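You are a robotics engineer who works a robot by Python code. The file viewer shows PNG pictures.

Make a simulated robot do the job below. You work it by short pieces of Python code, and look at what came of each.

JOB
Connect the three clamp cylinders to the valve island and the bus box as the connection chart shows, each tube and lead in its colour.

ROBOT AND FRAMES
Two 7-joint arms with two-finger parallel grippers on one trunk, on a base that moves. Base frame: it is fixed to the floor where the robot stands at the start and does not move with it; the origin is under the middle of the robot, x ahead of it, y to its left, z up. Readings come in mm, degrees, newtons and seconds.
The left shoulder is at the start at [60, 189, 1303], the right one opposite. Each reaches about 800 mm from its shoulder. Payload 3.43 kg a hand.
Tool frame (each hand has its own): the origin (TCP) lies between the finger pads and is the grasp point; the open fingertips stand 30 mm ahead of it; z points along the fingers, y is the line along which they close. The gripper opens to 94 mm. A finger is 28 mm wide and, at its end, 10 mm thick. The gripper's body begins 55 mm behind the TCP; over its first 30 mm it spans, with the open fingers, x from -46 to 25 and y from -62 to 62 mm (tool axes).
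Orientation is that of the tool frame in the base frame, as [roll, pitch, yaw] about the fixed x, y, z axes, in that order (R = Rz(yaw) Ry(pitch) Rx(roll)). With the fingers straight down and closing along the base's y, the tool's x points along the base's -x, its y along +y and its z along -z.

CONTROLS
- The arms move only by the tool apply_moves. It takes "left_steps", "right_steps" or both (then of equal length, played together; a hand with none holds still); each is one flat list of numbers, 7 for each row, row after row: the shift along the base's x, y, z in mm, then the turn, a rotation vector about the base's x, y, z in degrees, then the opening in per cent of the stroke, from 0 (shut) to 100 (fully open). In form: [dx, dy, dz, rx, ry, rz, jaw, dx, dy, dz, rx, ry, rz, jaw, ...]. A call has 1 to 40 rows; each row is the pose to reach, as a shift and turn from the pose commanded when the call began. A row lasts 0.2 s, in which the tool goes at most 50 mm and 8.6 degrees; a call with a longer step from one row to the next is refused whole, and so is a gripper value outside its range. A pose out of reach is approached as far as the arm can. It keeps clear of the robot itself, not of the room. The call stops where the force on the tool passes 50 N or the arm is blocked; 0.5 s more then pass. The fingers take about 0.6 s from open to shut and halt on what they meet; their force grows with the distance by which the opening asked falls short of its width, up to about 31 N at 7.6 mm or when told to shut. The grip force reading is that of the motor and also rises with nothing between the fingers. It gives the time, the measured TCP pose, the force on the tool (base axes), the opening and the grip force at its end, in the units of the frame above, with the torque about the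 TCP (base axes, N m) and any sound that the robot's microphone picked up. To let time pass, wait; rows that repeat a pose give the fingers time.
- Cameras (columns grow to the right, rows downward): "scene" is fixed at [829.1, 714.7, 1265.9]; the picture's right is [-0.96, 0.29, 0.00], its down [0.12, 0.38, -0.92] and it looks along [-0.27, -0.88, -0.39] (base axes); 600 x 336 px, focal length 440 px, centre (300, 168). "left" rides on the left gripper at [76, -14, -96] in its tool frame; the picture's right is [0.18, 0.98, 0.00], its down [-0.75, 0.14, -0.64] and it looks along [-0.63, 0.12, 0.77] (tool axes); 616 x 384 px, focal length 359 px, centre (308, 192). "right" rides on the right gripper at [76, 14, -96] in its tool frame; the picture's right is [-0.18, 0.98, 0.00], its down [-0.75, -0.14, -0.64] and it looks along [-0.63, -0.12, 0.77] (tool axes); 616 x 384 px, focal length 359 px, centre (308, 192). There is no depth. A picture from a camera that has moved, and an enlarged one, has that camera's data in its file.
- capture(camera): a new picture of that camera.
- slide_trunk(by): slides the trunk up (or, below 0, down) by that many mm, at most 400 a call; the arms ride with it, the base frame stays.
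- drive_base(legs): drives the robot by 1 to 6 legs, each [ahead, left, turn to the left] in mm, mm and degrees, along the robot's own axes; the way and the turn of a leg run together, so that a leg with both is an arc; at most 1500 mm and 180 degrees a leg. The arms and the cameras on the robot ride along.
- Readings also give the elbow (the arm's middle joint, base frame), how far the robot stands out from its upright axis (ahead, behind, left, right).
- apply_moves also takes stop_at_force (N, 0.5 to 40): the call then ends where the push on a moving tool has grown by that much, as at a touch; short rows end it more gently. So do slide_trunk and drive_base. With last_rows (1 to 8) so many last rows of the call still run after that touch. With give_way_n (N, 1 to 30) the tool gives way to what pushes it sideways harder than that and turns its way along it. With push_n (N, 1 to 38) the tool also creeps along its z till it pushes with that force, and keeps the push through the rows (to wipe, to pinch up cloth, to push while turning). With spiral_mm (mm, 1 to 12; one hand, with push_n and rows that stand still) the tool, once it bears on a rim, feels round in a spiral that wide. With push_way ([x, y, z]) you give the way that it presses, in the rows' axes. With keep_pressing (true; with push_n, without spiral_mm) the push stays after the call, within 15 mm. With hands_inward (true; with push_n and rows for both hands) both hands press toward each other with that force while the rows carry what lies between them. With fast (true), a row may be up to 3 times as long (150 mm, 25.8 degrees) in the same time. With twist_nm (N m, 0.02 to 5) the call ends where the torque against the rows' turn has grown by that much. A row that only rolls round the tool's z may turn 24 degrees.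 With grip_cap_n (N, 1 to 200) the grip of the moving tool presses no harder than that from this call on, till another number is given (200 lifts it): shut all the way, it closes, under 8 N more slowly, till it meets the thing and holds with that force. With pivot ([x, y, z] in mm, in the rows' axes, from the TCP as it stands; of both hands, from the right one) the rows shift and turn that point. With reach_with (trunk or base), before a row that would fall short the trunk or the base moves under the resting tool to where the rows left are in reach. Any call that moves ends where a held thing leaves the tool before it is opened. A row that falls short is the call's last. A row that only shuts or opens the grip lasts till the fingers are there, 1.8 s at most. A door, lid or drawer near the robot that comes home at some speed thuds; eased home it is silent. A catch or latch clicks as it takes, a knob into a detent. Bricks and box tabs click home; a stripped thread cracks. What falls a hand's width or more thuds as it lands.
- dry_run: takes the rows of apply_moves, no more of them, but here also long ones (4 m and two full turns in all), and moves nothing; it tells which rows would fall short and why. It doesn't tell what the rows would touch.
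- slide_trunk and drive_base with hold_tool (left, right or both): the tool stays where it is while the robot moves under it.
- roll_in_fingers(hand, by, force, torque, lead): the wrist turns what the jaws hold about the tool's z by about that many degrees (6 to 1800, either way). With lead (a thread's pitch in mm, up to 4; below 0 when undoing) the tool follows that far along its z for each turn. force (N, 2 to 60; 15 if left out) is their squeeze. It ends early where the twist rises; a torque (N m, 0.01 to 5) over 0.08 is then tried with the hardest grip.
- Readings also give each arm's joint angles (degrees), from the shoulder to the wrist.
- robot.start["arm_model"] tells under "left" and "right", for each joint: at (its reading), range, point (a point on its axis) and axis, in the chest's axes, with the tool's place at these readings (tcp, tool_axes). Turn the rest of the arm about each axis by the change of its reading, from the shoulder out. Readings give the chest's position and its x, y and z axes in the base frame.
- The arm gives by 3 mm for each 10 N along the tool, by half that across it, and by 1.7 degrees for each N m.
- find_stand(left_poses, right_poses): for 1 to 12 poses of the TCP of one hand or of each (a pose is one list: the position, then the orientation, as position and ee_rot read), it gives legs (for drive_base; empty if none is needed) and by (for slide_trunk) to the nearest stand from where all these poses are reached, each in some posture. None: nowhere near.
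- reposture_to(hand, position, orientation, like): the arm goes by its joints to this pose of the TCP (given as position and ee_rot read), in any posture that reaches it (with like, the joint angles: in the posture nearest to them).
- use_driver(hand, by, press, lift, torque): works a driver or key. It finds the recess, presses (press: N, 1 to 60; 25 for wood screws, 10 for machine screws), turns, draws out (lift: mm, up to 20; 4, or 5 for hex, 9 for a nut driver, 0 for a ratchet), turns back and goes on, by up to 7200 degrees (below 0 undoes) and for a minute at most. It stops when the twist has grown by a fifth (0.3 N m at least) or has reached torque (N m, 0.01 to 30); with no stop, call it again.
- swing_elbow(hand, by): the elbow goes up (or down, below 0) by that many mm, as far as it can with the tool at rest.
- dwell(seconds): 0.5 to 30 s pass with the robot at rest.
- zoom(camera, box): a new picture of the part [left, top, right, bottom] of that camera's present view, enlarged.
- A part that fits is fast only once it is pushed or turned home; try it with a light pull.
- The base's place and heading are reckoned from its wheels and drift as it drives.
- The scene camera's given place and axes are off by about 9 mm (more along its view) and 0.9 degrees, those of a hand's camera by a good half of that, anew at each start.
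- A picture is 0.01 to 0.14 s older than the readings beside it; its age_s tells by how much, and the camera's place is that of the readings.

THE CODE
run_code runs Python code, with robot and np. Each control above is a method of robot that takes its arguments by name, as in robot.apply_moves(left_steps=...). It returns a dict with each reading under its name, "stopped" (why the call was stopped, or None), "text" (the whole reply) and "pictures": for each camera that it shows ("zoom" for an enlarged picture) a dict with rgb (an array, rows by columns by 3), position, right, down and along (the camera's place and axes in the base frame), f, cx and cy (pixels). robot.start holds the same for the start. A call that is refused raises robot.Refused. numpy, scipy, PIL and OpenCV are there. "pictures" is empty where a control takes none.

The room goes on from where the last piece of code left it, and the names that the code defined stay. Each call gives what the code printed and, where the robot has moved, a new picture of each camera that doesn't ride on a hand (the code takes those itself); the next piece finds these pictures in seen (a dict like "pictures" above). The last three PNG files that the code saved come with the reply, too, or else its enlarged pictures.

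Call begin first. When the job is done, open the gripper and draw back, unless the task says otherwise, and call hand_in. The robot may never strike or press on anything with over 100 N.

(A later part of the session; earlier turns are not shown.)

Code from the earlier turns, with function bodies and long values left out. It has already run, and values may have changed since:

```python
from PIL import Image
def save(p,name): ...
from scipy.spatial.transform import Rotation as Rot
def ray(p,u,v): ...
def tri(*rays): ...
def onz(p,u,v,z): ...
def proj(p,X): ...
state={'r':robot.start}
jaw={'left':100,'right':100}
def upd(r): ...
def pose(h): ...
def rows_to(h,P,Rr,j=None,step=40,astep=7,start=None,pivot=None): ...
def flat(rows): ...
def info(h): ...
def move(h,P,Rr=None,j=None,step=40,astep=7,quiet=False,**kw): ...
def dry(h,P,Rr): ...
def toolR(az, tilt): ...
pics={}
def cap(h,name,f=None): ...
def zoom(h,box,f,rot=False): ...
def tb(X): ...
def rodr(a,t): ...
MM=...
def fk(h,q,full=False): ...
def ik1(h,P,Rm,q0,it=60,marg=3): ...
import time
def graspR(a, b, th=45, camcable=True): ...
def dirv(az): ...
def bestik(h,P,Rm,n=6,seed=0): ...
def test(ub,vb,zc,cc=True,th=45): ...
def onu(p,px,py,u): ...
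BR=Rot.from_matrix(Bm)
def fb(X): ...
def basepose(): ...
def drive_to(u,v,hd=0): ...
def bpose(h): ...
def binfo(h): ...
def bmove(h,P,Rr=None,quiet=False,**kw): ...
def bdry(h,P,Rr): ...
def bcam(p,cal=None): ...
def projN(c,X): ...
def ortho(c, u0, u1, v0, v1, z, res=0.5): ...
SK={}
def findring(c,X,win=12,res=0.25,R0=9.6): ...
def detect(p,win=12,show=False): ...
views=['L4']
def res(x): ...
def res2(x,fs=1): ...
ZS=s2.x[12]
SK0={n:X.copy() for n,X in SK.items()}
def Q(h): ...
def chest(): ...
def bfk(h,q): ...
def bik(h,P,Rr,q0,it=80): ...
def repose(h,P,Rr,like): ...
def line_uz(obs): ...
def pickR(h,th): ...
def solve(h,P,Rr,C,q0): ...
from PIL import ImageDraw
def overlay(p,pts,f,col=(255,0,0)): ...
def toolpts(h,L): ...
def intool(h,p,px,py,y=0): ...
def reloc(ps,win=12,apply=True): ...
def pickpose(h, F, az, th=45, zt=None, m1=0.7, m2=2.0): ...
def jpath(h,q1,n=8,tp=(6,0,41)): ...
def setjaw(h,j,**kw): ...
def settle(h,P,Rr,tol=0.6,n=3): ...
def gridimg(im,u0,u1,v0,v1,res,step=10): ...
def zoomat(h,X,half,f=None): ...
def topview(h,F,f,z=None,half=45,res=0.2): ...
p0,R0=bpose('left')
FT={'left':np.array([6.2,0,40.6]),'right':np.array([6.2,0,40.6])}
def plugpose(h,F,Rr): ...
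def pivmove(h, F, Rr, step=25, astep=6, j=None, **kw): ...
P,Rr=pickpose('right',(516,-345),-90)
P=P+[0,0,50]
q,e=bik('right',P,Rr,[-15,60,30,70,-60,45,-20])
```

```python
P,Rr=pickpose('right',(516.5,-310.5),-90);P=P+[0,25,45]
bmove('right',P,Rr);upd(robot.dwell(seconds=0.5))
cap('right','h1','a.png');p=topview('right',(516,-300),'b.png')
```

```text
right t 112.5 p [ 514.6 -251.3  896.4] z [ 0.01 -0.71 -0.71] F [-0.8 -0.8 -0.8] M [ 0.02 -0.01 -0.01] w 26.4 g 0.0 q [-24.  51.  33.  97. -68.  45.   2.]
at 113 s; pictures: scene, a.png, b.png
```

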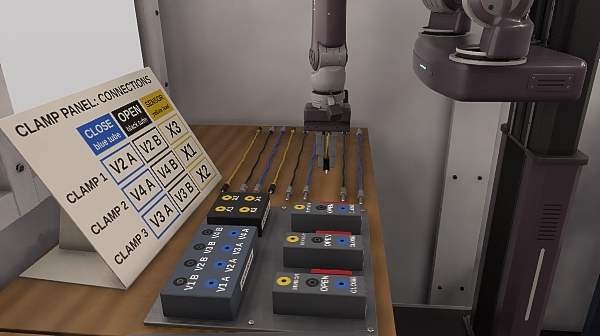

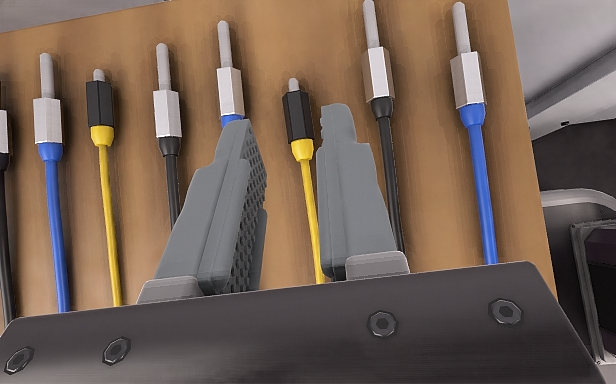

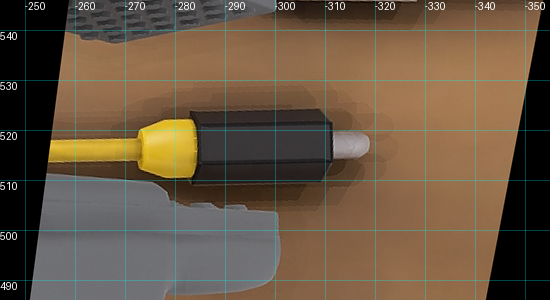

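```python
def grasp(h,F,az,th=45,m2=2.0):
    P,Rr=pickpose(h,F,az,th,m2=m2)
    bmove(h,P+[0,0,25],Rr,step=20,quiet=True)
    bmove(h,P+[0,0,6],Rr,step=10,quiet=True)
    p,_=bpose(h)
    if np.linalg.norm((p-P)[:2])>0.7: bmove(h,P+[0,0,6],Rr,quiet=True)
    r=bmove(h,P+[0,0,-4],Rr,step=1.5,stop_at_force=3,quiet=True)
    cz=toolpts(h,[[-14,0,30]])[0][2];print('corner z',round(cz,1))
    p,_=bpose(h);bmove(h,[P[0],P[1],p[2]+0.7],Rr,quiet=True)
    setjaw(h,0);binfo(h)
    p,R0=bpose(h);FT[h]=R0.inv().apply(np.r_[F[0],F[1],cz+6.8]-p);AX[h]=R0.inv().apply(dirv(az));print('FT',FT[h],AX[h]);FT[h][1]=0;AX[h][1]=0
AX={'left':np.array([.707,0,.707]),'right':np.array([.707,0,.707])}
grasp('right',(517,-309.8),-89)
p0,R0=bpose('right')
bmove('right',p0+[0,8,35],step=10)
cap('right','h2','b.png');
```

```text
STOPPED: stopped in row 5 (right hand): the force on the tool changed by as much as was asked; the commanded pose now lies on the row's line, as far along as the tool got
corner z 820.3
right t 117.7 p [ 515.6 -276.7  852.2] z [ 0.01 -0.71 -0.71] F [ 0.7 -0.3 -1.1] M [-0.01  0.01  0.  ] w 13.3 g 31.1 q [-19.  58.  36.  90. -76.  44.   6.]
FT [ 5.74 -0.79 41.21] [ 0.71 -0.    0.71]
right t 118.9 p [ 516.3 -269.2  887.9] z [ 0.01 -0.71 -0.71] F [-0.4  0.2 -0.5] M [-0.04 -0.02  0.01] w 13.3 g 31.1 q [-20.  51.  36.  96. -73.  44.   4.]
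at 119 s; pictures: scene, b.png
```

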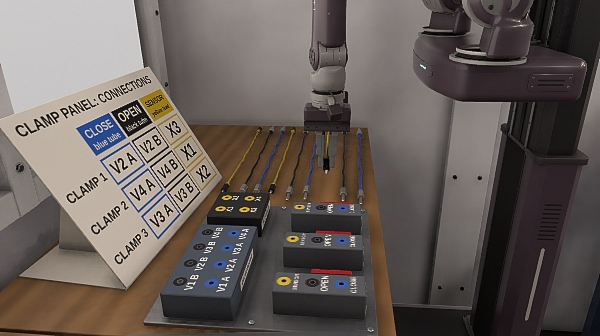

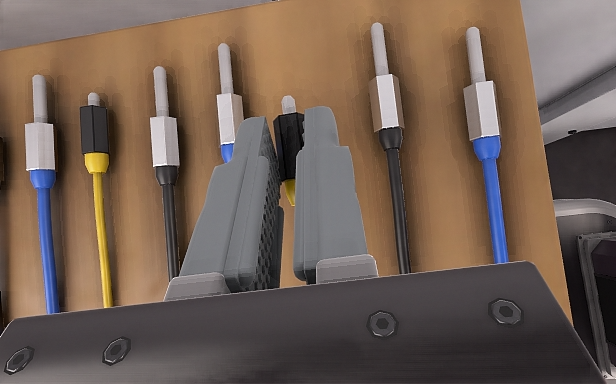

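```python
pivmove('right',[517,-215,900],toolR(90,0))
pivmove('left',[540,95,950],toolR(-90,20))
pivmove('right',[520,-170,950],toolR(70,20))
cap('left','h2','a.png');cap('right','h2','b.png');zoom('scene',[220,20,440,200],'c.png');
```

```text
right t 121.0 p [ 517.5 -209.3  941.2] z [-0. -0. -1.] F [-0.8 -0.3 -0.5] M [0.01 0.02 0.02] w 13.3 g 30.7 q [ -5.  47.   2. 131. -59.   0. -27.]
left t 122.3 p [540.6 102.5 992.3] z [ 0.   -0.34 -0.94] F [-0.5 -0.  -0.1] M [0.02 0.03 0.02] w 13.4 g 31.0 q [   5.   48.  -12.  135. -117.  -22.   23.]
right t 123.7 p [ 518.9 -177.7  989.3] z [ 0.12  0.32 -0.94] F [-0.3 -1.1  0.4] M [ 0.01 -0.01  0.01] w 13.3 g 31.0 q [  3.  45. -10. 145. -74. -20.   2.]
at 124 s; pictures: scene, a.png, b.png, c.png
```

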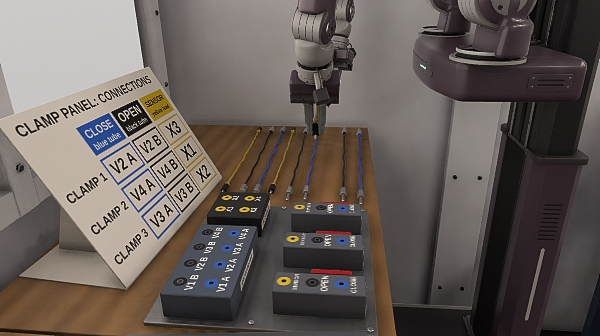

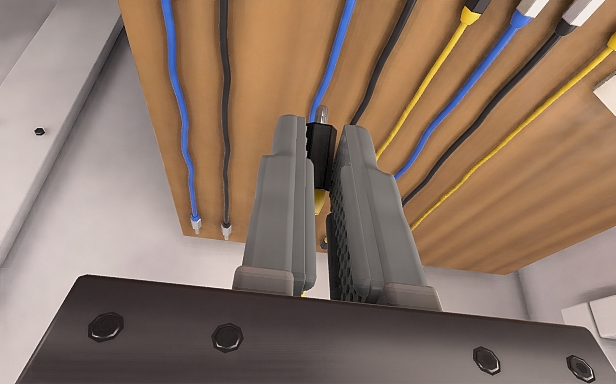

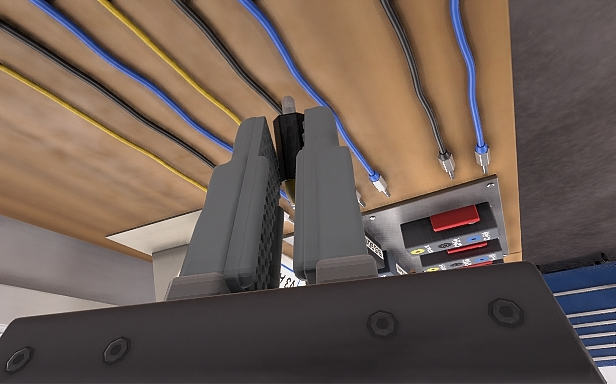

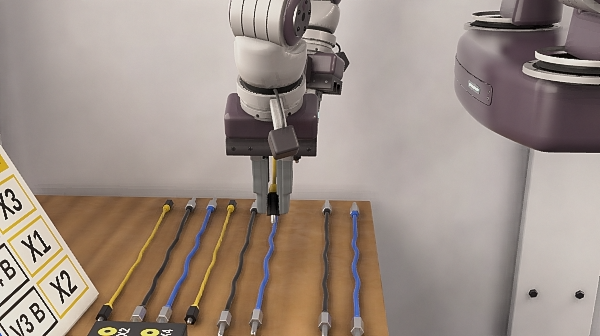

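```python
upd(robot.slide_trunk(by=60))
drive_to(155,200)
binfo('left');binfo('right')
def insR(h,az):
    a=AX[h];th=np.degrees(np.arctan2(a[0],a[2]))
    return toolR(az,th)
for h,n,az in (('left','X2',-90),('left','X2',-75),('right','3S',20),('right','3S',35)):
    Rr=insR(h,az);print(Rr.apply(AX[h]));P=plugpose(h,SK0[n],Rr);print(h,az,bik(h,P,Rr,Q(h)),bdry(h,P,Rr))
```

```text
base [156.7 199.    0.2] [424.0, 258.0, 284.0, 260.0] [222.8, 123.9, 1287.5]
left t 127.3 p [ 530.9  350.5 1050.3] z [ 0.   -0.34 -0.94] F [ 0.2  0.6 -0.2] M [-0.03 -0.01  0.  ] w 13.4 g 30.7 q [   5.   47.  -12.  136. -117.  -22.   24.]
right t 127.3 p [ 510.1   68.5 1049.7] z [ 0.11  0.32 -0.94] F [ 0.5 -0.6 -0.4] M [ 0.01  0.02 -0.05] w 13.3 g 30.9 q [  3.  45. -11. 145. -76. -20.   3.]
[ 0.  0. -1.]
left -90 (array([   2.26,   97.58,  -18.19,   69.43, -119.08,  -53.82,   39.77]), np.float64(0.015742236406222018)) every row is in reach
[ 0.  0. -1.]
left -75 (array([  1.76,  90.76, -15.06,  84.52, -97.37, -43.93,  28.25]), np.float64(0.1483467183422638)) every row is in reach
[ 0.  0. -1.]
right 20 (array([-47.6 ,  79.56,  -1.76, 119.53,  22.23, -60.94,   9.22]), np.float64(0.004733149923933109)) every row is in reach
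[-0.  0. -1.]
right 35 (array([-38.33,  80.22,  -2.17, 121.94,   2.76, -65.16,   1.39]), np.float64(0.07811650472770913)) every row is in reach
at 127 s; pictures: scene
```

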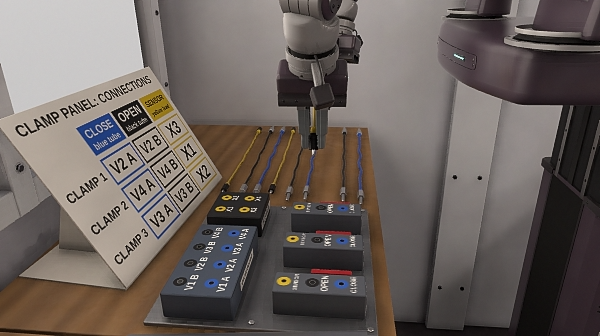

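```python
def Fnow(h):
    p,R0=bpose(h);return p+R0.apply(FT[h])
pivmove('right',[520,110,990],toolR(55,35))
pivmove('left',[695,280,970],insR('left',-85))
pivmove('right',[535,240,960],insR('right',25))
cap('left','h1','a.png');cap('right','h2','b.png');zoom('scene',[150,40,450,240],'c.png');
```

```text
right t 129.3 p [ 509.3   94.1 1025.4] z [ 0.33  0.47 -0.82] F [0.3 0.  0.1] M [-0.02  0.    0.  ] w 13.3 g 30.8 q [  4.  41.  14. 139. -45. -44. -18.]
left t 131.3 p [ 692.7  304.5 1002.9] z [ 0.06 -0.7  -0.71] F [ 0.2 -0.5 -0.2] M [-0.03 -0.    0.  ] w 13.4 g 30.9 q [   7.   75.  -15.   92. -117.  -52.   36.]
right t 133.2 p [512.8 230.3 993.1] z [ 0.64  0.3  -0.7 ] F [ 0.  -0.6  0. ] M [ 0.02  0.03 -0.03] w 13.3 g 31.3 q [-44.  49.  21. 130.  14. -64.   7.]
at 133 s; pictures: scene, a.png, b.png, c.png
```

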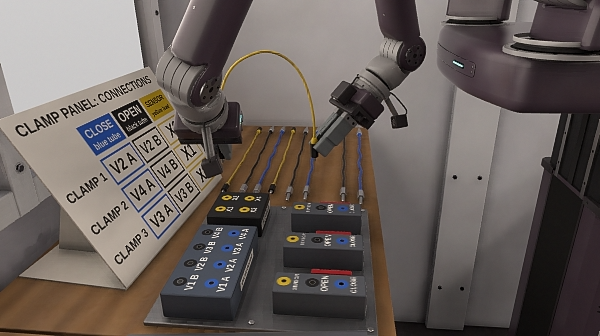

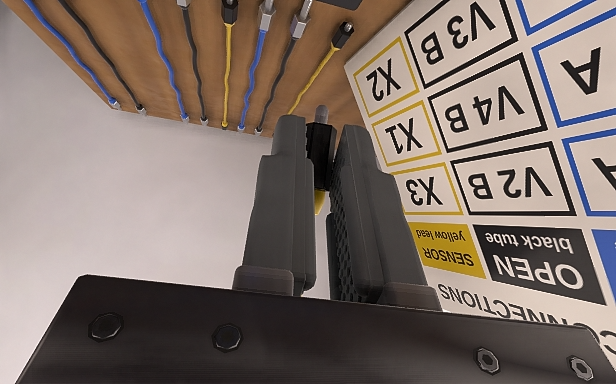

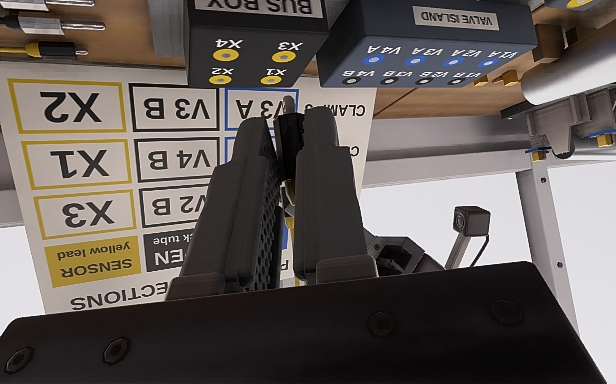

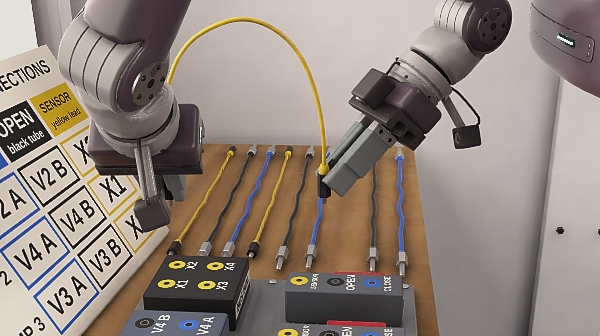

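```python
for n in SK: SK[n]=SK0[n]+[0,-3,0]
pivmove('left',SK['X2']+[0,0,45],insR('left',-85))
pivmove('right',SK['3S']+[0,0,45],insR('right',25))
upd(robot.dwell(seconds=0.5))
pl=cap('left','h1','a.png');pr=cap('right','h2','b.png')
zl=zoom('left',[160,0,480,200],'a.png');zr=zoom('right',[140,0,460,200],'b.png')
detect(zl,show=True);print();detect(zr,show=True);print();detect(pr,show=True);
zoom('scene',[190,130,390,240],'c.png');
```

```text
left t 134.2 p [701.8 265.5 947.9] z [ 0.07 -0.71 -0.7 ] F [-0.5 -0.7  0.8] M [0.02 0.01 0.02] w 13.4 g 31.0 q [   2.   84.  -14.   84. -112.  -50.   36.]
right t 135.3 p [535.4 258.  947.9] z [ 0.64  0.3  -0.7 ] F [-0.5  0.7 -0.1] M [0.01 0.   0.01] w 13.3 g 30.8 q [-44.  58.  19. 118.  16. -60.   6.]
X2 [ 2.46 -3.86  0.  ] 12.8 9.59 0.04

X4 [ 1.99 -4.09  0.  ] 6.5 9.61 0.1
X3 [ 2.23 -3.87  0.  ] 5.8 9.59 0.11
X2 [ 2.15 -4.02  0.  ] 5.2 9.63 0.12
V4A [ 2.46 -4.07  0.  ] 3.4 9.59 0.12
V3A [ 2.61 -4.3   0.  ] 2.9 9.6 0.16
V3B [ 2.72 -4.69  0.  ] 3.1 9.51 0.16
V2B [ 3.03 -4.93  0.  ] 3.3 9.55 0.19

X4 [ 2.1  -4.04  0.  ] 4.7 9.6 0.16
X3 [ 2.23 -3.84  0.  ] 4.3 9.59 0.19
X2 [ 2.19 -3.99  0.  ] 3.9 9.61 0.28
2S [ 2.42 -3.42  0.  ] 4.6 9.55 0.06
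V4A [ 2.36 -3.94  0.  ] 1.6 9.69 0.36
at 136 s; pictures: scene, a.png, b.png, c.png
```

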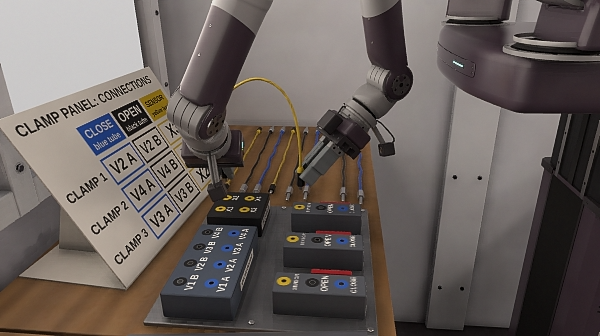

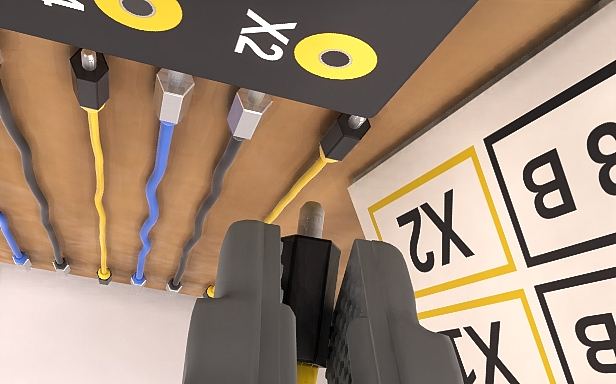

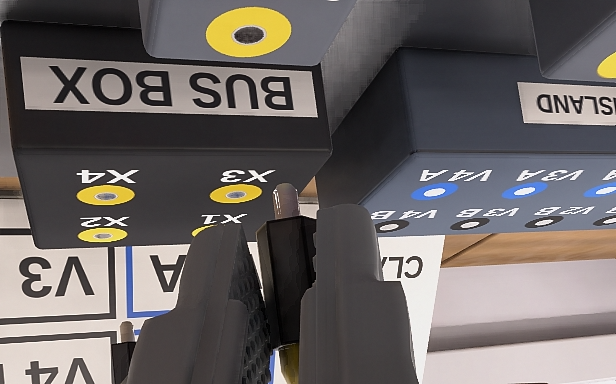

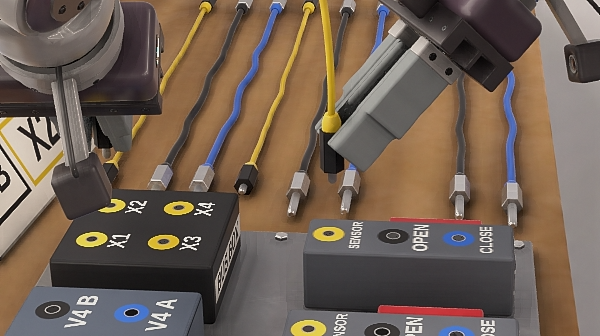

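```python
reloc([zl,zr])
def tip(h,Lp):
    p,R0=bpose(h);return p+R0.apply(FT[h]+AX[h]*Lp)
print(projN(bcam(zl),tip('left',8)),projN(bcam(zr),tip('right',8)),projN(bcam(zr),tip('left',8)))
print(tip('left',8),tri(ray(bcam(zl),312,201),ray(bcam(zr),126,321)))
def mark(p,hs,Lp,f,extra=[]):
    im=Image.fromarray(p['rgb']);d=ImageDraw.Draw(im);c=bcam(p)
    for h in hs:
        for l in (Lp,0,-26):
            q=projN(c,tip(h,l));d.ellipse([q[0]-2,q[1]-2,q[0]+2,q[1]+2],outline=(255,0,0))
    for X in extra:
        q=projN(c,X);d.ellipse([q[0]-2,q[1]-2,q[0]+2,q[1]+2],outline=(0,255,0))
    im.save(f)
z=zoomat('scene',tip('right',-10),45);mark(z,['right'],8,'a.png',[SK['3S']])
mark(zl,['left'],8,'b.png',[SK['X2']]);mark(zr,['left','right'],8,'c.png',[SK['3S']])
```

```text
reloc ['X2', 'X4', 'X3', 'X2', 'V4A', 'V3A', 'V3B', 'V2B'] [ 2.61 -6.94 -0.2 ] rms 0.26
[305.88 205.65] [283.53 189.08] [125.39 322.66]
[704.03 240.7  906.98] (array([705.18, 241.13, 905.96]), [0.14123772958713796, 0.14123772958697317])
at 136 s; pictures: a.png, b.png, c.png
```

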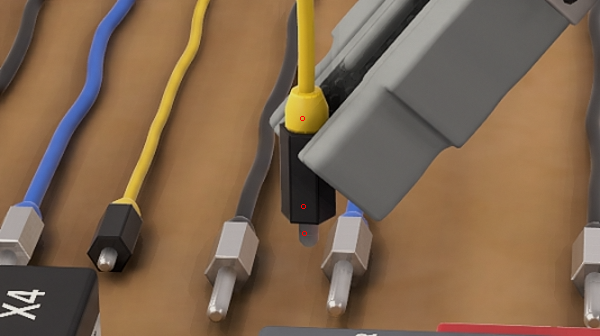

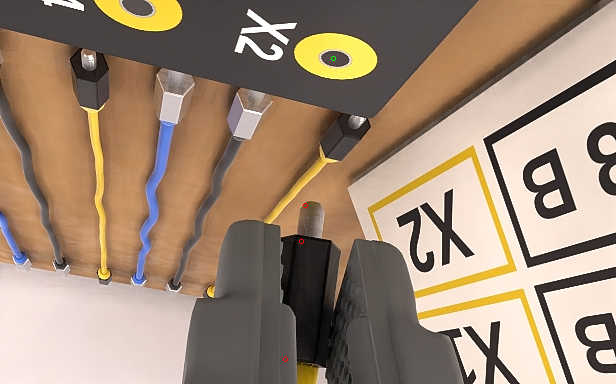

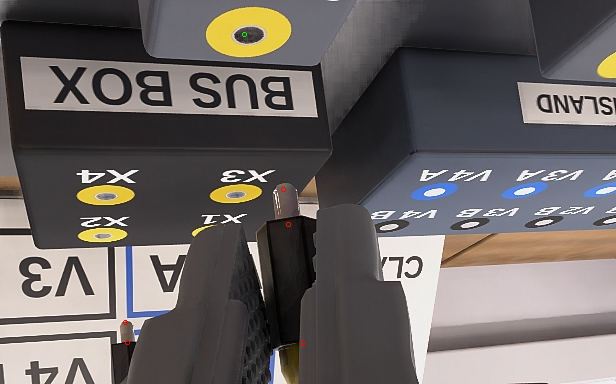

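```python
LP={'left':9,'right':9}
def setTip(h,X):
    p,R0=bpose(h);old=FT[h].copy();FT[h]=R0.inv().apply(X-p)-AX[h]*LP[h];print(h,'FT',old,'->',FT[h])
setTip('left',tri(ray(bcam(zl),312,201),ray(bcam(zr),126,321))[0])
x,e=tri(ray(bcam(zr),285,182),ray(bcam(z),308,245));print(x,e,tip('right',9));setTip('right',x)
TG={'left':detect(zl)['X2']['P'],'right':onz(bcam(zr),248,35,ZS)};print(TG,SK['X2'],SK['3S'])
def hover(h,T,az,gap=3):
    Rr=insR(h,az);settle(h,plugpose(h,T+[0,0,LP[h]+gap],Rr),Rr,tol=0.5);print('tip-target',tip(h,LP[h])-T)
hover('left',TG['left'],-85)
z1=zoomat('left',TG['left']+[0,0,10],28);mark(z1,['left'],9,'a.png',[TG['left']])
z2=zoomat('right',TG['left']+[0,0,10],28);mark(z2,['left'],9,'b.png',[TG['left']])
```

```text
left FT [ 6.2  0.  40.6] -> [ 6.44  1.18 40.37]
[557.77 269.68 904.61] [0.9357608474012498, 0.93576084740122] [558.43 268.87 905.87]
right FT [ 5.74  0.   41.21] -> [ 6.83  1.01 41.91]
{'left': array([707.29, 235.87, 869.65]), 'right': array([561.93, 266.32, 869.65])} [706.96 235.43 869.65] [561.75 265.47 869.65]
left t 137.9 p [703.  259.2 914.2] z [ 0.06 -0.7  -0.71] F [ 0.3 -0.7 -1.2] M [-0.01  0.01  0.01] w 13.4 g 30.9 q [   1.   88.  -13.   78. -111.  -49.   36.]
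tip-target [-0.92 -0.33  2.37]
at 138 s; pictures: scene, a.png, b.png
```

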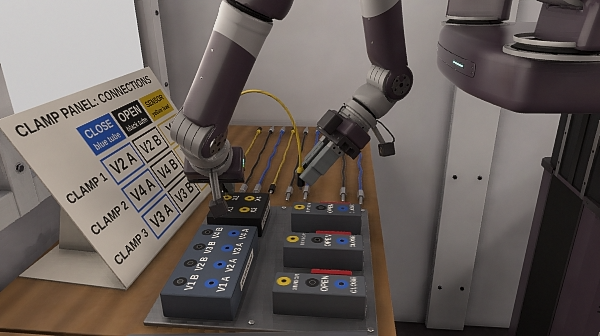

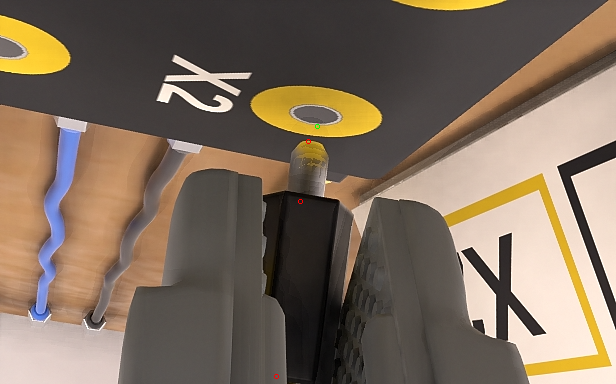

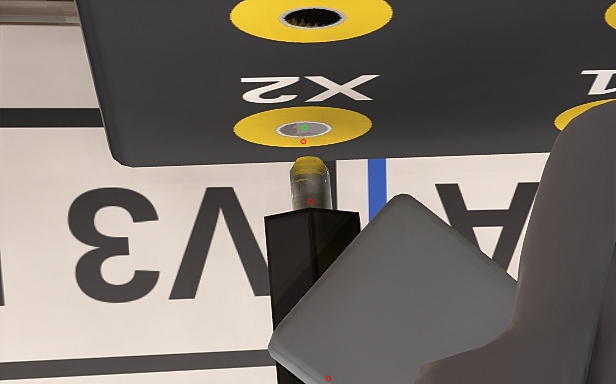

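```python
def down(h,d,F,step=1.0,**kw):
    n=int(np.ceil(abs(d)/step));rows=[[0,0,-d*(i+1)/n,0,0,0,jaw[h]] for i in range(n)]
    r=robot.apply_moves(**{h+'_steps':flat(rows)},stop_at_force=F,**kw);state['r']=r
    snd=[l for l in r['text'].split('\n') if 'sound' in l or 'click' in l or 'heard' in l]
    print('stop' if r['stopped'] else 'end','face above top',round(Fnow(h)[2]-ZS,1),'F',np.round(tb(r[h+'_contact_force']),1),'w',r[h+'_gripper_width'],snd,(r['stopped'] or '')[:90]);return r
r=down('left',15,8);print(r['text'])
z1=zoomat('left',TG['left']+[0,0,10],28);mark(z1,['left'],9,'a.png',[TG['left']])
z2=zoomat('right',TG['left']+[0,0,10],28);mark(z2,['left'],9,'b.png',[TG['left']])
```

```text
stop face above top 3.2 F [0.4 0.8 0.7] w 13.4 [] stopped in row 13 (left hand): the force on the tool changed by as much as was asked; the 
time: 141.1
left_position: [749.8, -32.8, 906.0]
left_ee_rot: [179.9, 45.0, 72.3]
left_contact_force: [0.7, 0.6, 0.7]
left_moment: [0.0, -0.01, -0.01]
left_gripper_width: 13.4
left_grip_force: 30.7
left_joint angles: [1.3, 90.0, -12.9, 76.3, -111.4, -49.2, 36.0]
left_elbow: [648.5, 161.6, 1280.2]
right_position: [593.5, 31.5, 948.0]
right_ee_rot: [179.9, 45.4, -177.8]
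right_contact_force: [-0.2, -0.4, -2.0]
right_moment: [-0.02, 0.02, 0.0]
right_gripper_width: 13.3
right_grip_force: 30.8
right_joint angles: [-44.5, 58.0, 19.2, 118.0, 16.0, -59.8, 6.0]
right_elbow: [480.0, 36.0, 1361.9]
left joints allow a turn about the tool's z of: [210.0, -130.0]
trunk travel left (down, up): [-850.0, 140.0]
robot x, y, heading: [221.3, 123.0, -22.5]
stands out: [594.0, 258.0, 260.0, 280.0]
chest position: [224.9, 125.2, 1277.1]
chest axes: [[0.9241, -0.3821, -0.002], [0.3821, 0.9241, -0.0009], [0.0022, 0.0001, 1.0]]
stopped in row 13 (left hand): the force on the tool changed by as much as was asked; the commanded pose now lies on the row's line, as far along as the tool got
at 141 s; pictures: scene, a.png, b.png
```

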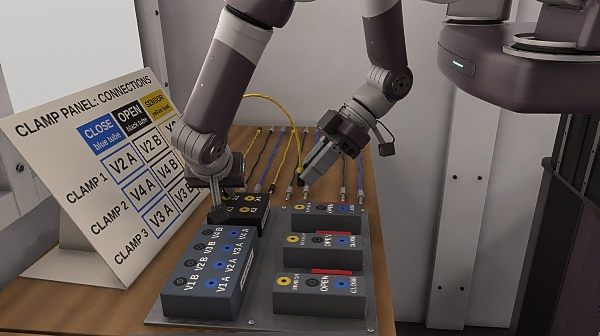

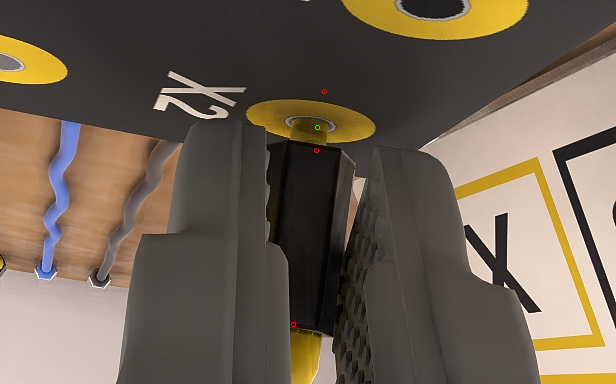

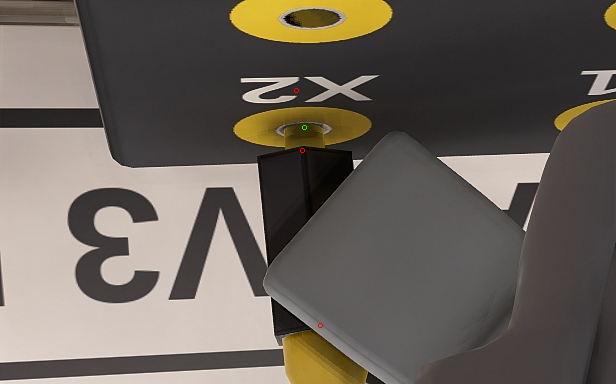

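```python
def onu_(p,px,py,u):
    o,d=ray(bcam(p),px,py);return o+d*(u-o[0])/d[0]
print('finger corner',onu_(z2,398,131,691),'face',onu_(z2,303,147,700))
r=down('left',10,20);print(r['text'][-300:])
z1=zoomat('left',TG['left']+[0,0,10],28);mark(z1,['left'],9,'a.png',[TG['left']])
z2=zoomat('right',TG['left']+[0,0,10],28);mark(z2,['left'],9,'b.png',[TG['left']])
```

```text
finger corner [691.   247.77 875.62] face [700.   235.22 874.71]
end face above top -0.7 F [ 0.3 -1.5 12. ] w 13.4 ['heard: snap'] 
 tool's z of: [210.0, -130.0]
trunk travel left (down, up): [-850.0, 140.0]
robot x, y, heading: [221.3, 123.0, -22.5]
stands out: [593.0, 258.0, 262.0, 281.0]
chest position: [222.7, 125.7, 1276.8]
chest axes: [[0.9241, -0.3821, -0.0009], [0.3821, 0.9241, -0.0005], [0.001, 0.0001, 1.0]]
heard: snap
at 143 s; pictures: scene, a.png, b.png
```

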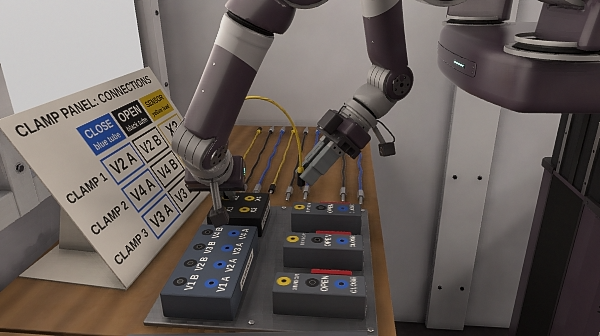

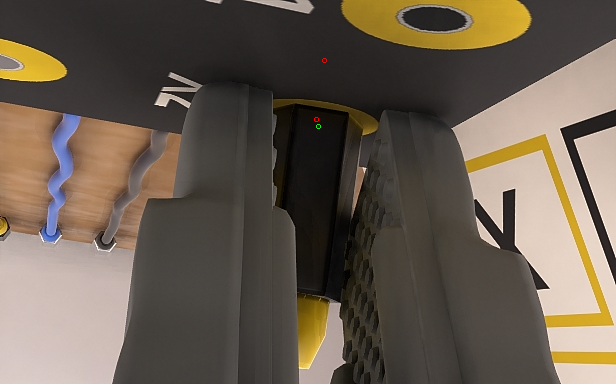

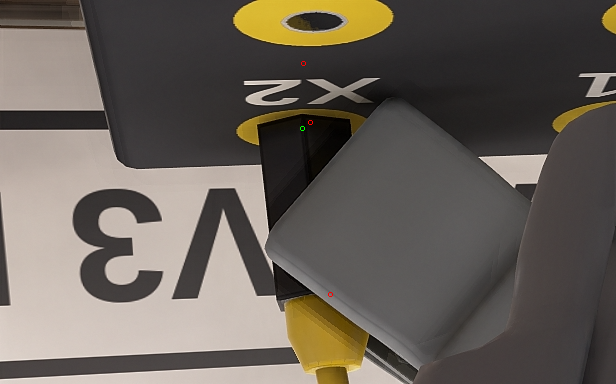

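```python
def Fz(h): return state['r'][h+'_contact_force'][2]
def stepz(h,dz,n=1):
    r=upd(robot.apply_moves(**{h+'_steps':flat([[0,0,dz,0,0,0,jaw[h]]]*n)}))
    s=[l for l in r['text'].split('\n') if 'heard' in l]
    if s: print(s)
    return r
def pulltest(h,Fp=3.0):
    log=[]
    for i in range(12):
        if Fz(h)<=-Fp or Fnow(h)[2]-ZS>3.5: break
        stepz(h,float(np.clip((Fz(h)+Fp)*0.25,0.7,3)));log.append((round(float(Fnow(h)[2]-ZS),1),Fz(h)))
    print('pull',log);ok=Fz(h)<=-Fp
    if ok: stepz(h,Fz(h)*0.3);print('rest',round(Fnow(h)[2]-ZS,1),np.round(tb(state['r'][h+'_contact_force']),1))
    return ok
print(pulltest('left'))
hover('right',TG['right'],25)
z1=zoomat('right',TG['right']+[0,0,10],28);mark(z1,['right'],9,'a.png',[TG['right']])
z2=zoomat('scene',TG['right']+[0,0,10],35);mark(z2,['right'],9,'b.png',[TG['right']])
```

```text
pull [(-0.7, 5.5), (-0.8, 0.4), (-0.7, -2.7), (-0.7, -2.7), (-0.7, -6.5)]
rest -0.7 [ 0.5 -2.5 -1.2]
True
right t 147.8 p [541.9 256.6 913.6] z [ 0.64  0.3  -0.7 ] F [-0.1 -0.4 -0.7] M [ 0.03  0.02 -0.02] w 13.3 g 30.9 q [-43.  64.  20. 112.  15. -60.   6.]
tip-target [2.04 1.87 0.58]
at 148 s; pictures: scene, a.png, b.png
```

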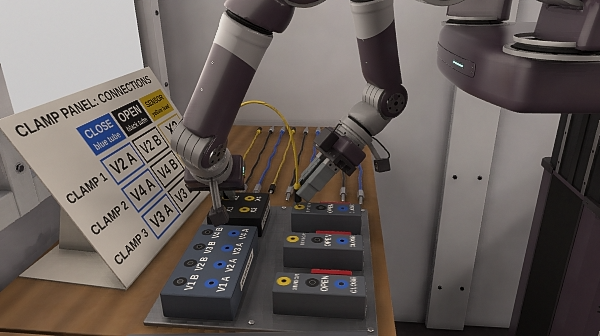

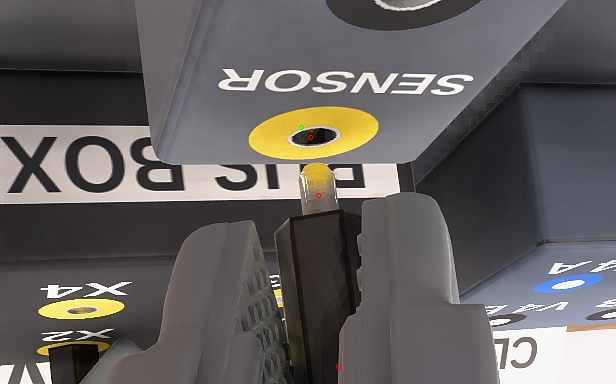

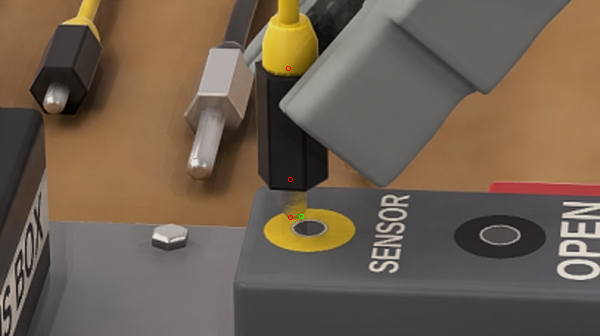

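```python
c=robot.capture(camera='right');print(list(c.keys()));print(c['text'][:300]);print(state['r']['right_position'],state['r']['time'])
def tcp_from_pic(p,h):
    # pose of the tool from the nominal camera place
    p0=pics['L0' if h=='left' else 'R0'];M0=np.column_stack([p0['right'],p0['down'],p0['along']]);Rt=p0['R'].as_matrix()
    Rc=Rt.T@M0;tc=Rt.T@(p0['position']-p0['tcp'])
    M=np.column_stack([p['right'],p['down'],p['along']]);Rn=M@Rc.T
    return p['position']-Rn@tc,Rot.from_matrix(Rn)
print(tcp_from_pic(c['pictures']['right'],'right')[0],tcp_from_pic(z1,'right')[0])
for v in views: print(v,tcp_from_pic(pics[v],pics[v]['hand'])[0]-pics[v]['tcp'])
for i in range(3):
    r=robot.dwell(seconds=0.5);print(r['time'],r['right_position'],r['chest position'],r['robot x, y, heading'])
```

```text
['stopped', 'text', 'taken', 'pictures']
taken
[598.9, 27.6, 913.6] 147.8
[599.22  28.59 915.63] [599.22  28.59 915.63]
L4 [-1.53 -1.37  1.77]
Lc0 [-1.25 -0.1   1.61]
Lc1 [-0.11 -0.19  0.17]
Lc2 [ 1.04 -0.24  0.78]
Lc3 [ 0.04 -0.32 -0.32]
Lc4 [-0.27 -1.47  1.51]
Lc5 [0.56 0.5  0.72]
Lc6 [ 0.34 -1.08  0.78]
Rc0 [-0.14  0.6  -0.03]
Rc1 [-0.29  0.43 -1.14]
Rc2 [-0.82  1.45 -0.11]
Rc3 [1.03 0.48 0.68]
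Rc4 [-0.14  0.08 -0.94]
Rc5 [ 1.39 -0.21 -0.12]
Rc6 [0.29 0.2  0.55]
Rc7 [ 1.24  0.51 -0.56]
148.3 [598.9, 27.6, 913.6] [224.6, 125.6, 1276.2] [221.3, 123.0, -22.5]
148.8 [598.9, 27.6, 913.6] [224.6, 125.6, 1276.2] [221.3, 123.0, -22.5]
149.3 [598.9, 27.6, 913.6] [224.6, 125.6, 1276.2] [221.3, 123.0, -22.5]
at 149 s; pictures: scene
```

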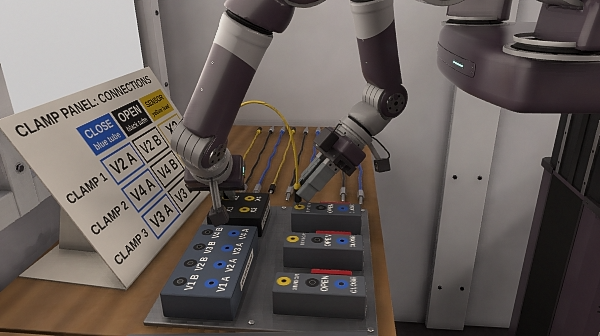

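```python
TC={};RC={}
for h in ('left','right'):
    ps=[p for p in pics.values() if p.get('hand')==h]
    RC[h]=Rot.from_matrix([p['R'].as_matrix().T@np.column_stack([p['right'],p['down'],p['along']]) for p in ps]).mean()
    T=np.array([p['R'].inv().apply(p['position']-p['tcp']) for p in ps]);TC[h]=T.mean(0);print(h,len(ps),TC[h],T.std(0),RC[h].as_matrix().T.round(3).tolist())
_pc={}
def pose(h):
    if _pc.get(h,(None,))[0] is not state['r']:
        p=robot.capture(camera=h)['pictures'][h]
        Rn=Rot.from_matrix(np.column_stack([p['right'],p['down'],p['along']]))*RC[h].inv()
        _pc[h]=(state['r'],np.array(p['position'])-Rn.apply(TC[h]),Rn)
    return _pc[h][1].copy(),_pc[h][2]
upd(r)
t=time.time();print(pose('right')[0],time.time()-t)
print(tri(ray(bcam(z1),317,163),ray(bcam(z2),296,222)),tip('right',9),TG['right'])
print('hole',tri(ray(bcam(z1),312.5,135),ray(bcam(z2),310,229)))
```

```text
left 13 [ 76.6  -14.71 -95.92] [1.01 0.73 0.82] [[0.184, 0.983, -0.0], [-0.753, 0.14, -0.642], [-0.632, 0.118, 0.766]]
right 14 [ 76.56  13.98 -96.35] [0.65 1.07 0.74] [[-0.184, 0.983, -0.0], [-0.754, -0.141, -0.642], [-0.631, -0.118, 0.767]]
[598.98  28.62 915.84] 0.6153583526611328
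(array([563.65, 269.66, 872.22]), [2.164616132688354, 2.1646161326882307]) [563.7  269.06 872.47] [561.93 266.32 869.65]
hole (array([560.71, 268.37, 869.51]), [1.7355126940013805, 1.7355126940010335])
at 149 s; pictures: none, as the robot has not moved
```

```python
TC={'left':np.array([76.45,-14.35,-96.1]),'right':np.array([76.45,14.35,-96.1])};_pc.clear()
DR=np.array([2.61,-6.94,-0.2])
_bcam0=bcam
def bcam(p,cal=None):
    c=_bcam0(p,cal)
    if 'hand' not in p:
        Rz=Rot.from_euler('z',DR[2],degrees=True).as_matrix();c0=np.array([600,380,0.])
        c['position']=Rz@(c['position']-c0)+c0+[DR[0],DR[1],0]
        for k in('right','down','along'):c[k]=Rz@c[k]
    return c
def cap(h,name,f=None):
    p=robot.capture(camera=h)['pictures'][h];tag(p,h);pics[name]=p
    if h!='scene': _pc[h]=(state['r'],p['tcp'],p['R'])
    if f: save(p,f)
    return p
def tag(p,h):
    if h!='scene':
        p['hand']=h;p['R']=Rot.from_matrix(np.column_stack([p['right'],p['down'],p['along']]))*RC[h].inv();p['tcp']=np.array(p['position'])-p['R'].apply(TC[h])
def zoom(h,box,f,rot=False):
    p=robot.zoom(camera=h,box=[int(b) for b in box])['pictures']['zoom'];tag(p,h)
    if f: Image.fromarray(p['rgb']).rotate(180 if rot else 0).save(f)
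    return p
_reloc0=reloc
def reloc(ps,win=12):
    x=_reloc0(ps,win)
    if x is not None: DR[:]=x
x,e=tri(ray(bcam(z1),317,163),ray(bcam(z2),296,222));print(x,e,tip('right',9))
hx,e=tri(ray(bcam(z1),312.5,135),ray(bcam(z2),310,229));print('hole',hx,e,TG['right'])
```

```text
[564.54 268.99 873.65] [0.3558794484976589, 0.3558794484976731] [563.63 268.62 872.57]
hole [561.58 267.69 870.95] [0.08074460720626339, 0.08074460720638461] [561.93 266.32 869.65]
at 149 s; pictures: none, as the robot has not moved
```

```python
setTip('right',x-[0,0,hx[2]-ZS]);TG['right']=np.r_[hx[:2],ZS]
def nudge(h,d):
    return upd(robot.apply_moves(**{h+'_steps':[float(v) for v in fb(d)]+[0,0,0,jaw[h]]+[float(v) for v in fb(d)]+[0,0,0,jaw[h]]}))
d=TG['right']+[0,0,2.5]-tip('right',9);nudge('right',d);print(d,tip('right',9)-TG['right'])
r=down('right',14,8)
z1=zoomat('right',TG['right']+[0,0,10],28);mark(z1,['right'],9,'a.png',[TG['right']])
z2=zoomat('scene',TG['right']+[0,0,10],35);mark(z2,['right'],9,'b.png',[TG['right']])
```

```text
right FT [ 6.83  1.01 41.91] -> [ 6.29  0.97 42.77]
[-2.97 -1.31 -0.2 ] [-0.33 -0.55  2.36]
stop face above top 2.0 F [ 0.4  0.9 -1.2] w 13.3 [] stopped in row 12 (right hand): the force on the tool changed by as much as was asked; the
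at 153 s; pictures: scene, a.png, b.png
```

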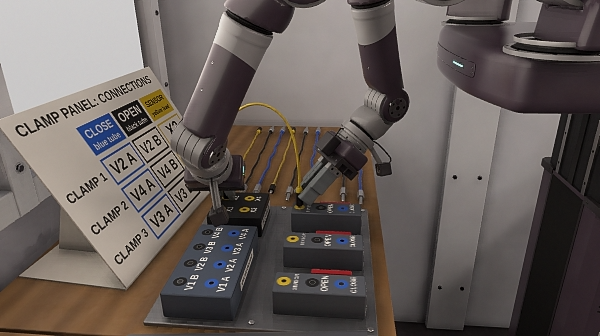

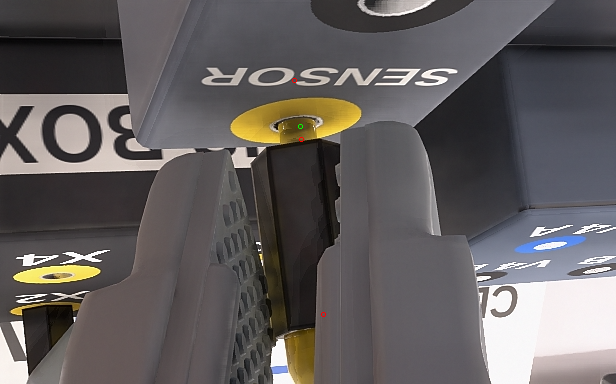

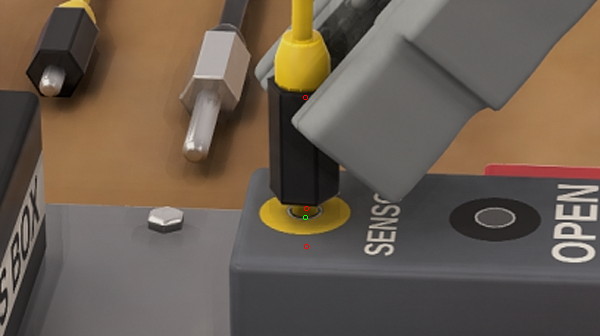

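```python
r=down('right',10,20)
z1=zoomat('right',TG['right']+[0,0,10],28,'a.png')
def pulltest(h,Fp=3.0):
    log=[];z0=Fnow(h)[2];zr=state['r'][h+'_position'][2]
    for i in range(12):
        if Fz(h)<=-Fp or state['r'][h+'_position'][2]-zr>5: break
        stepz(h,float(np.clip((Fz(h)+Fp)*0.25,0.8,3)));log.append(Fz(h))
    ok=Fz(h)<=-Fp;print('pull',log,'rise',round(Fnow(h)[2]-z0,1),'holds' if ok else 'LOOSE')
    if ok: stepz(h,Fz(h)*0.3)
    return ok
def release(h,back=60,j=26):
    setjaw(h,j);p,R0=bpose(h);zt=R0.as_matrix()[:,2]
    bmove(h,p-zt*back,R0,step=15)
if pulltest('right'):
    release('right');release('left')
zoom('scene',[180,90,400,250],'b.png');
```

```text
end face above top -1.4 F [-4.6 -0.9 16. ] w 13.3 ['heard: snap'] 
pull [8.1, -0.5, -3.9] rise -0.0 holds
right t 158.3 p [501.5 237.8 946.8] z [ 0.64  0.29 -0.71] F [-0.9  0.5  0.5] M [0.02 0.01 0.  ] w 24.4 g 0.0 q [-47.  57.  24. 122.  17. -66.   9.]
left t 161.0 p [700.5 302.2 943.5] z [ 0.06 -0.71 -0.7 ] F [-0.6  0.2  1.2] M [-0.    0.01  0.02] w 24.2 g 0.1 q [   6.   84.  -12.   81. -116.  -52.   36.]
at 161 s; pictures: scene, a.png, b.png
```

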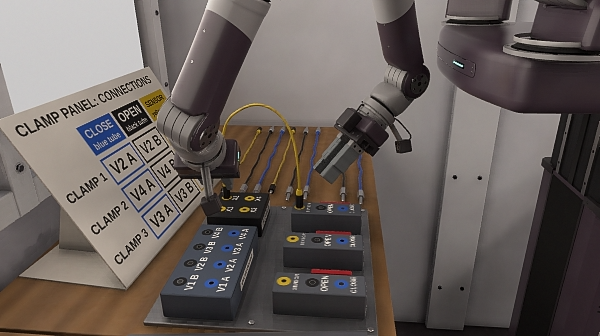

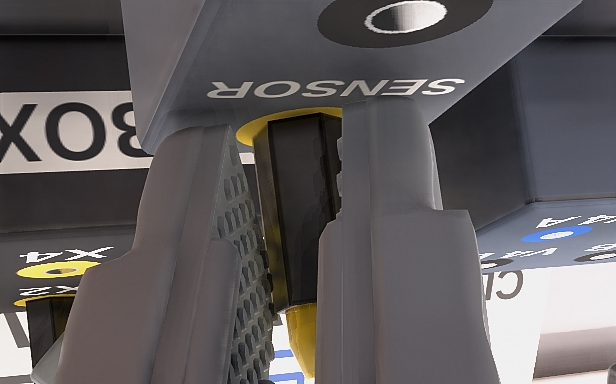

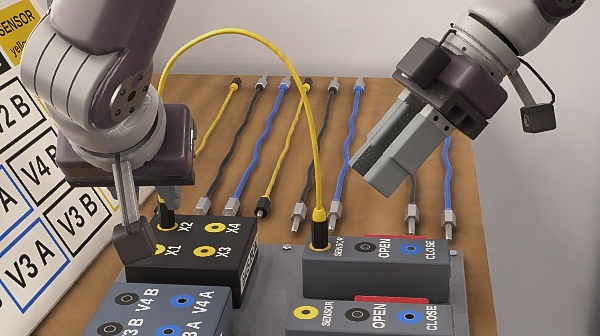

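```python
def feas(h,u,v,vb,th,ub=168):
    best=None
    P,Rr=pickpose(h,(u,v),90 if h=='left' else -90,th) if th else (np.array([u,v,850.]),toolR(-90 if h=='left' else 90,0))
    for zc in (1180,1210,1240,1270,1300,1330):
        m=MM[h];old=m['rng'].copy();m['rng'][5,1]=80
        for j3 in (0,20,40,60):
            q,e=solve(h,P,Rr,[ub,vb,zc],[-15,70,j3,60,-50 if th else 0,45,-20 if th else -90])
            if e<0.5 and (best is None or q[5]<best[1][5]):best=(zc,np.round(q))
        m['rng'][:]=old
    return best
for u in (559,597,637,670,703,745):
    print(u,'L-40',feas('left',u,120,-40,45),'L-120',feas('left',u,120,-120,45))
    print(u,'R-40',feas('right',u,-315,-40,45),'R-120',feas('right',u,-315,-120,45))
print(feas('left',745,105,-90,0),feas('right',745,-330,-90,0))
```

```text
559 L-40 (1270, array([-32.,  79.,  15.,  77., -51.,  51., -11.])) L-120 (1240, array([-21.,  69.,  21.,  87., -66.,  46.,  -4.]))
559 R-40 (1210, array([-15.,  62.,  23.,  93., -73.,  45.,  -2.])) R-120 (1270, array([-27.,  77.,  18.,  80., -58.,  48.,  -7.]))
597 L-40 (1270, array([-29.,  83.,  11.,  69., -49.,  55., -18.])) L-120 (1270, array([-19.,  78.,  16.,  76., -62.,  49., -12.]))
597 R-40 (1240, array([-14.,  71.,  18.,  83., -69.,  47., -10.])) R-120 (1240, array([-25.,  75.,  14.,  78., -55.,  51., -15.]))
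637 L-40 (1210, array([-27.,  77.,   8.,  71., -47.,  59., -26.])) L-120 (1240, array([-17.,  77.,  12.,  73., -58.,  52., -21.]))
637 R-40 (1210, array([-12.,  70.,  14.,  80., -64.,  50., -21.])) R-120 (1270, array([-23.,  86.,   9.,  64., -52.,  56., -24.]))
670 L-40 (1240, array([-25.,  88.,   3.,  57., -45.,  64., -32.])) L-120 (1210, array([-16.,  77.,   8.,  70., -55.,  56., -29.]))
670 R-40 (1210, array([-12.,  75.,  10.,  72., -60.,  53., -28.])) R-120 (1240, array([-21.,  85.,   6.,  61., -50.,  60., -31.]))
703 L-40 (1180, array([-24.,  84.,   0.,  56., -44.,  69., -39.])) L-120 (1180, array([-15.,  77.,   4.,  66., -52.,  60., -37.]))
703 R-40 (1180, array([-11.,  76.,   6.,  68., -56.,  57., -37.])) R-120 (1180, array([-20.,  80.,   3.,  61., -47.,  64., -38.]))
745 L-40 None L-120 (1180, array([-14.,  88.,  -2.,  50., -48.,  67., -47.]))
745 R-40 (1180, array([-10.,  85.,  -1.,  54., -51.,  63., -47.])) R-120 (1180, array([-18.,  90.,   1.,  40., -45.,  73., -49.]))
(1270, array([  1.,  88.,   2.,  50.,  -0.,  40., -90.])) (1240, array([  6.,  83.,   2.,  54.,   0.,  40., -96.]))
at 161 s; pictures: none, as the robot has not moved
```

```python
FT0=np.array([6.2,1.0,41.0])
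def trunk_to(z,**kw):
    d=z-chest()[0][2]
    if abs(d)>8: upd(robot.slide_trunk(by=float(d),**kw))
def binfo(h):
    r=state['r'];p=tb(r[h+'_position']);Rr=BR.inv()*Rot.from_euler('xyz',r[h+'_ee_rot'],degrees=True)
    print(h[0],'p',np.round(p).astype(int),'z',np.round(Rr.as_matrix()[:,2],2),'F',np.round(tb(r[h+'_contact_force']),1),'w',r[h+'_gripper_width'],'q',np.round(r[h+'_joint angles']).astype(int))
trunk_to(1370)
FT['left']=FT0.copy();FT['right']=FT0.copy()
pivmove('left',[660,380,1110],toolR(-90,20))
pivmove('left',[600,380,1110],toolR(-90,0))
pivmove('right',[500,80,1040],toolR(60,20))
pivmove('right',[540,0,1040],toolR(90,0))
drive_to(165,-70);binfo('left');binfo('right')
cap('left','La','a.png');cap('right','Ra','b.png');
```

```text
l p [ 658  389 1155] z [ 0.   -0.34 -0.94] F [-0.2  0.4  0.5] w 24.2 q [   8   56  -13  103 -149  -41   56]
l p [ 619  379 1152] z [ 0.   -0.13 -0.99] F [1.4 0.3 0. ] w 24.2 q [   2   49  -10  114 -164  -29   73]
r p [ 497   73 1080] z [ 0.17  0.3  -0.94] F [-0.1 -0.2 -0.4] w 24.4 q [  1  42  14 134 -41 -27 -21]
r p [ 541    5 1080] z [ 0.01  0.02 -1.  ] F [-0.1 -0.   0.1] w 24.4 q [   2   55   -7  129 -151   -3   58]
base [167.7 -69.4   0. ] [515.0, 257.0, 291.0, 306.0] [127.9, -130.8, 1384.8]
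l p [ 629  103 1151] z [-0.   -0.14 -0.99] F [ 0.  -0.3 -0.8] w 24.2 q [   2   39   13  101 -164  -28   73]
r p [ 550 -269 1080] z [ 0.01  0.02 -1.  ] F [ 0.2 -0.2 -0.6] w 24.4 q [   2   56   -8  129 -153   -3   60]
at 173 s; pictures: scene, a.png, b.png
```

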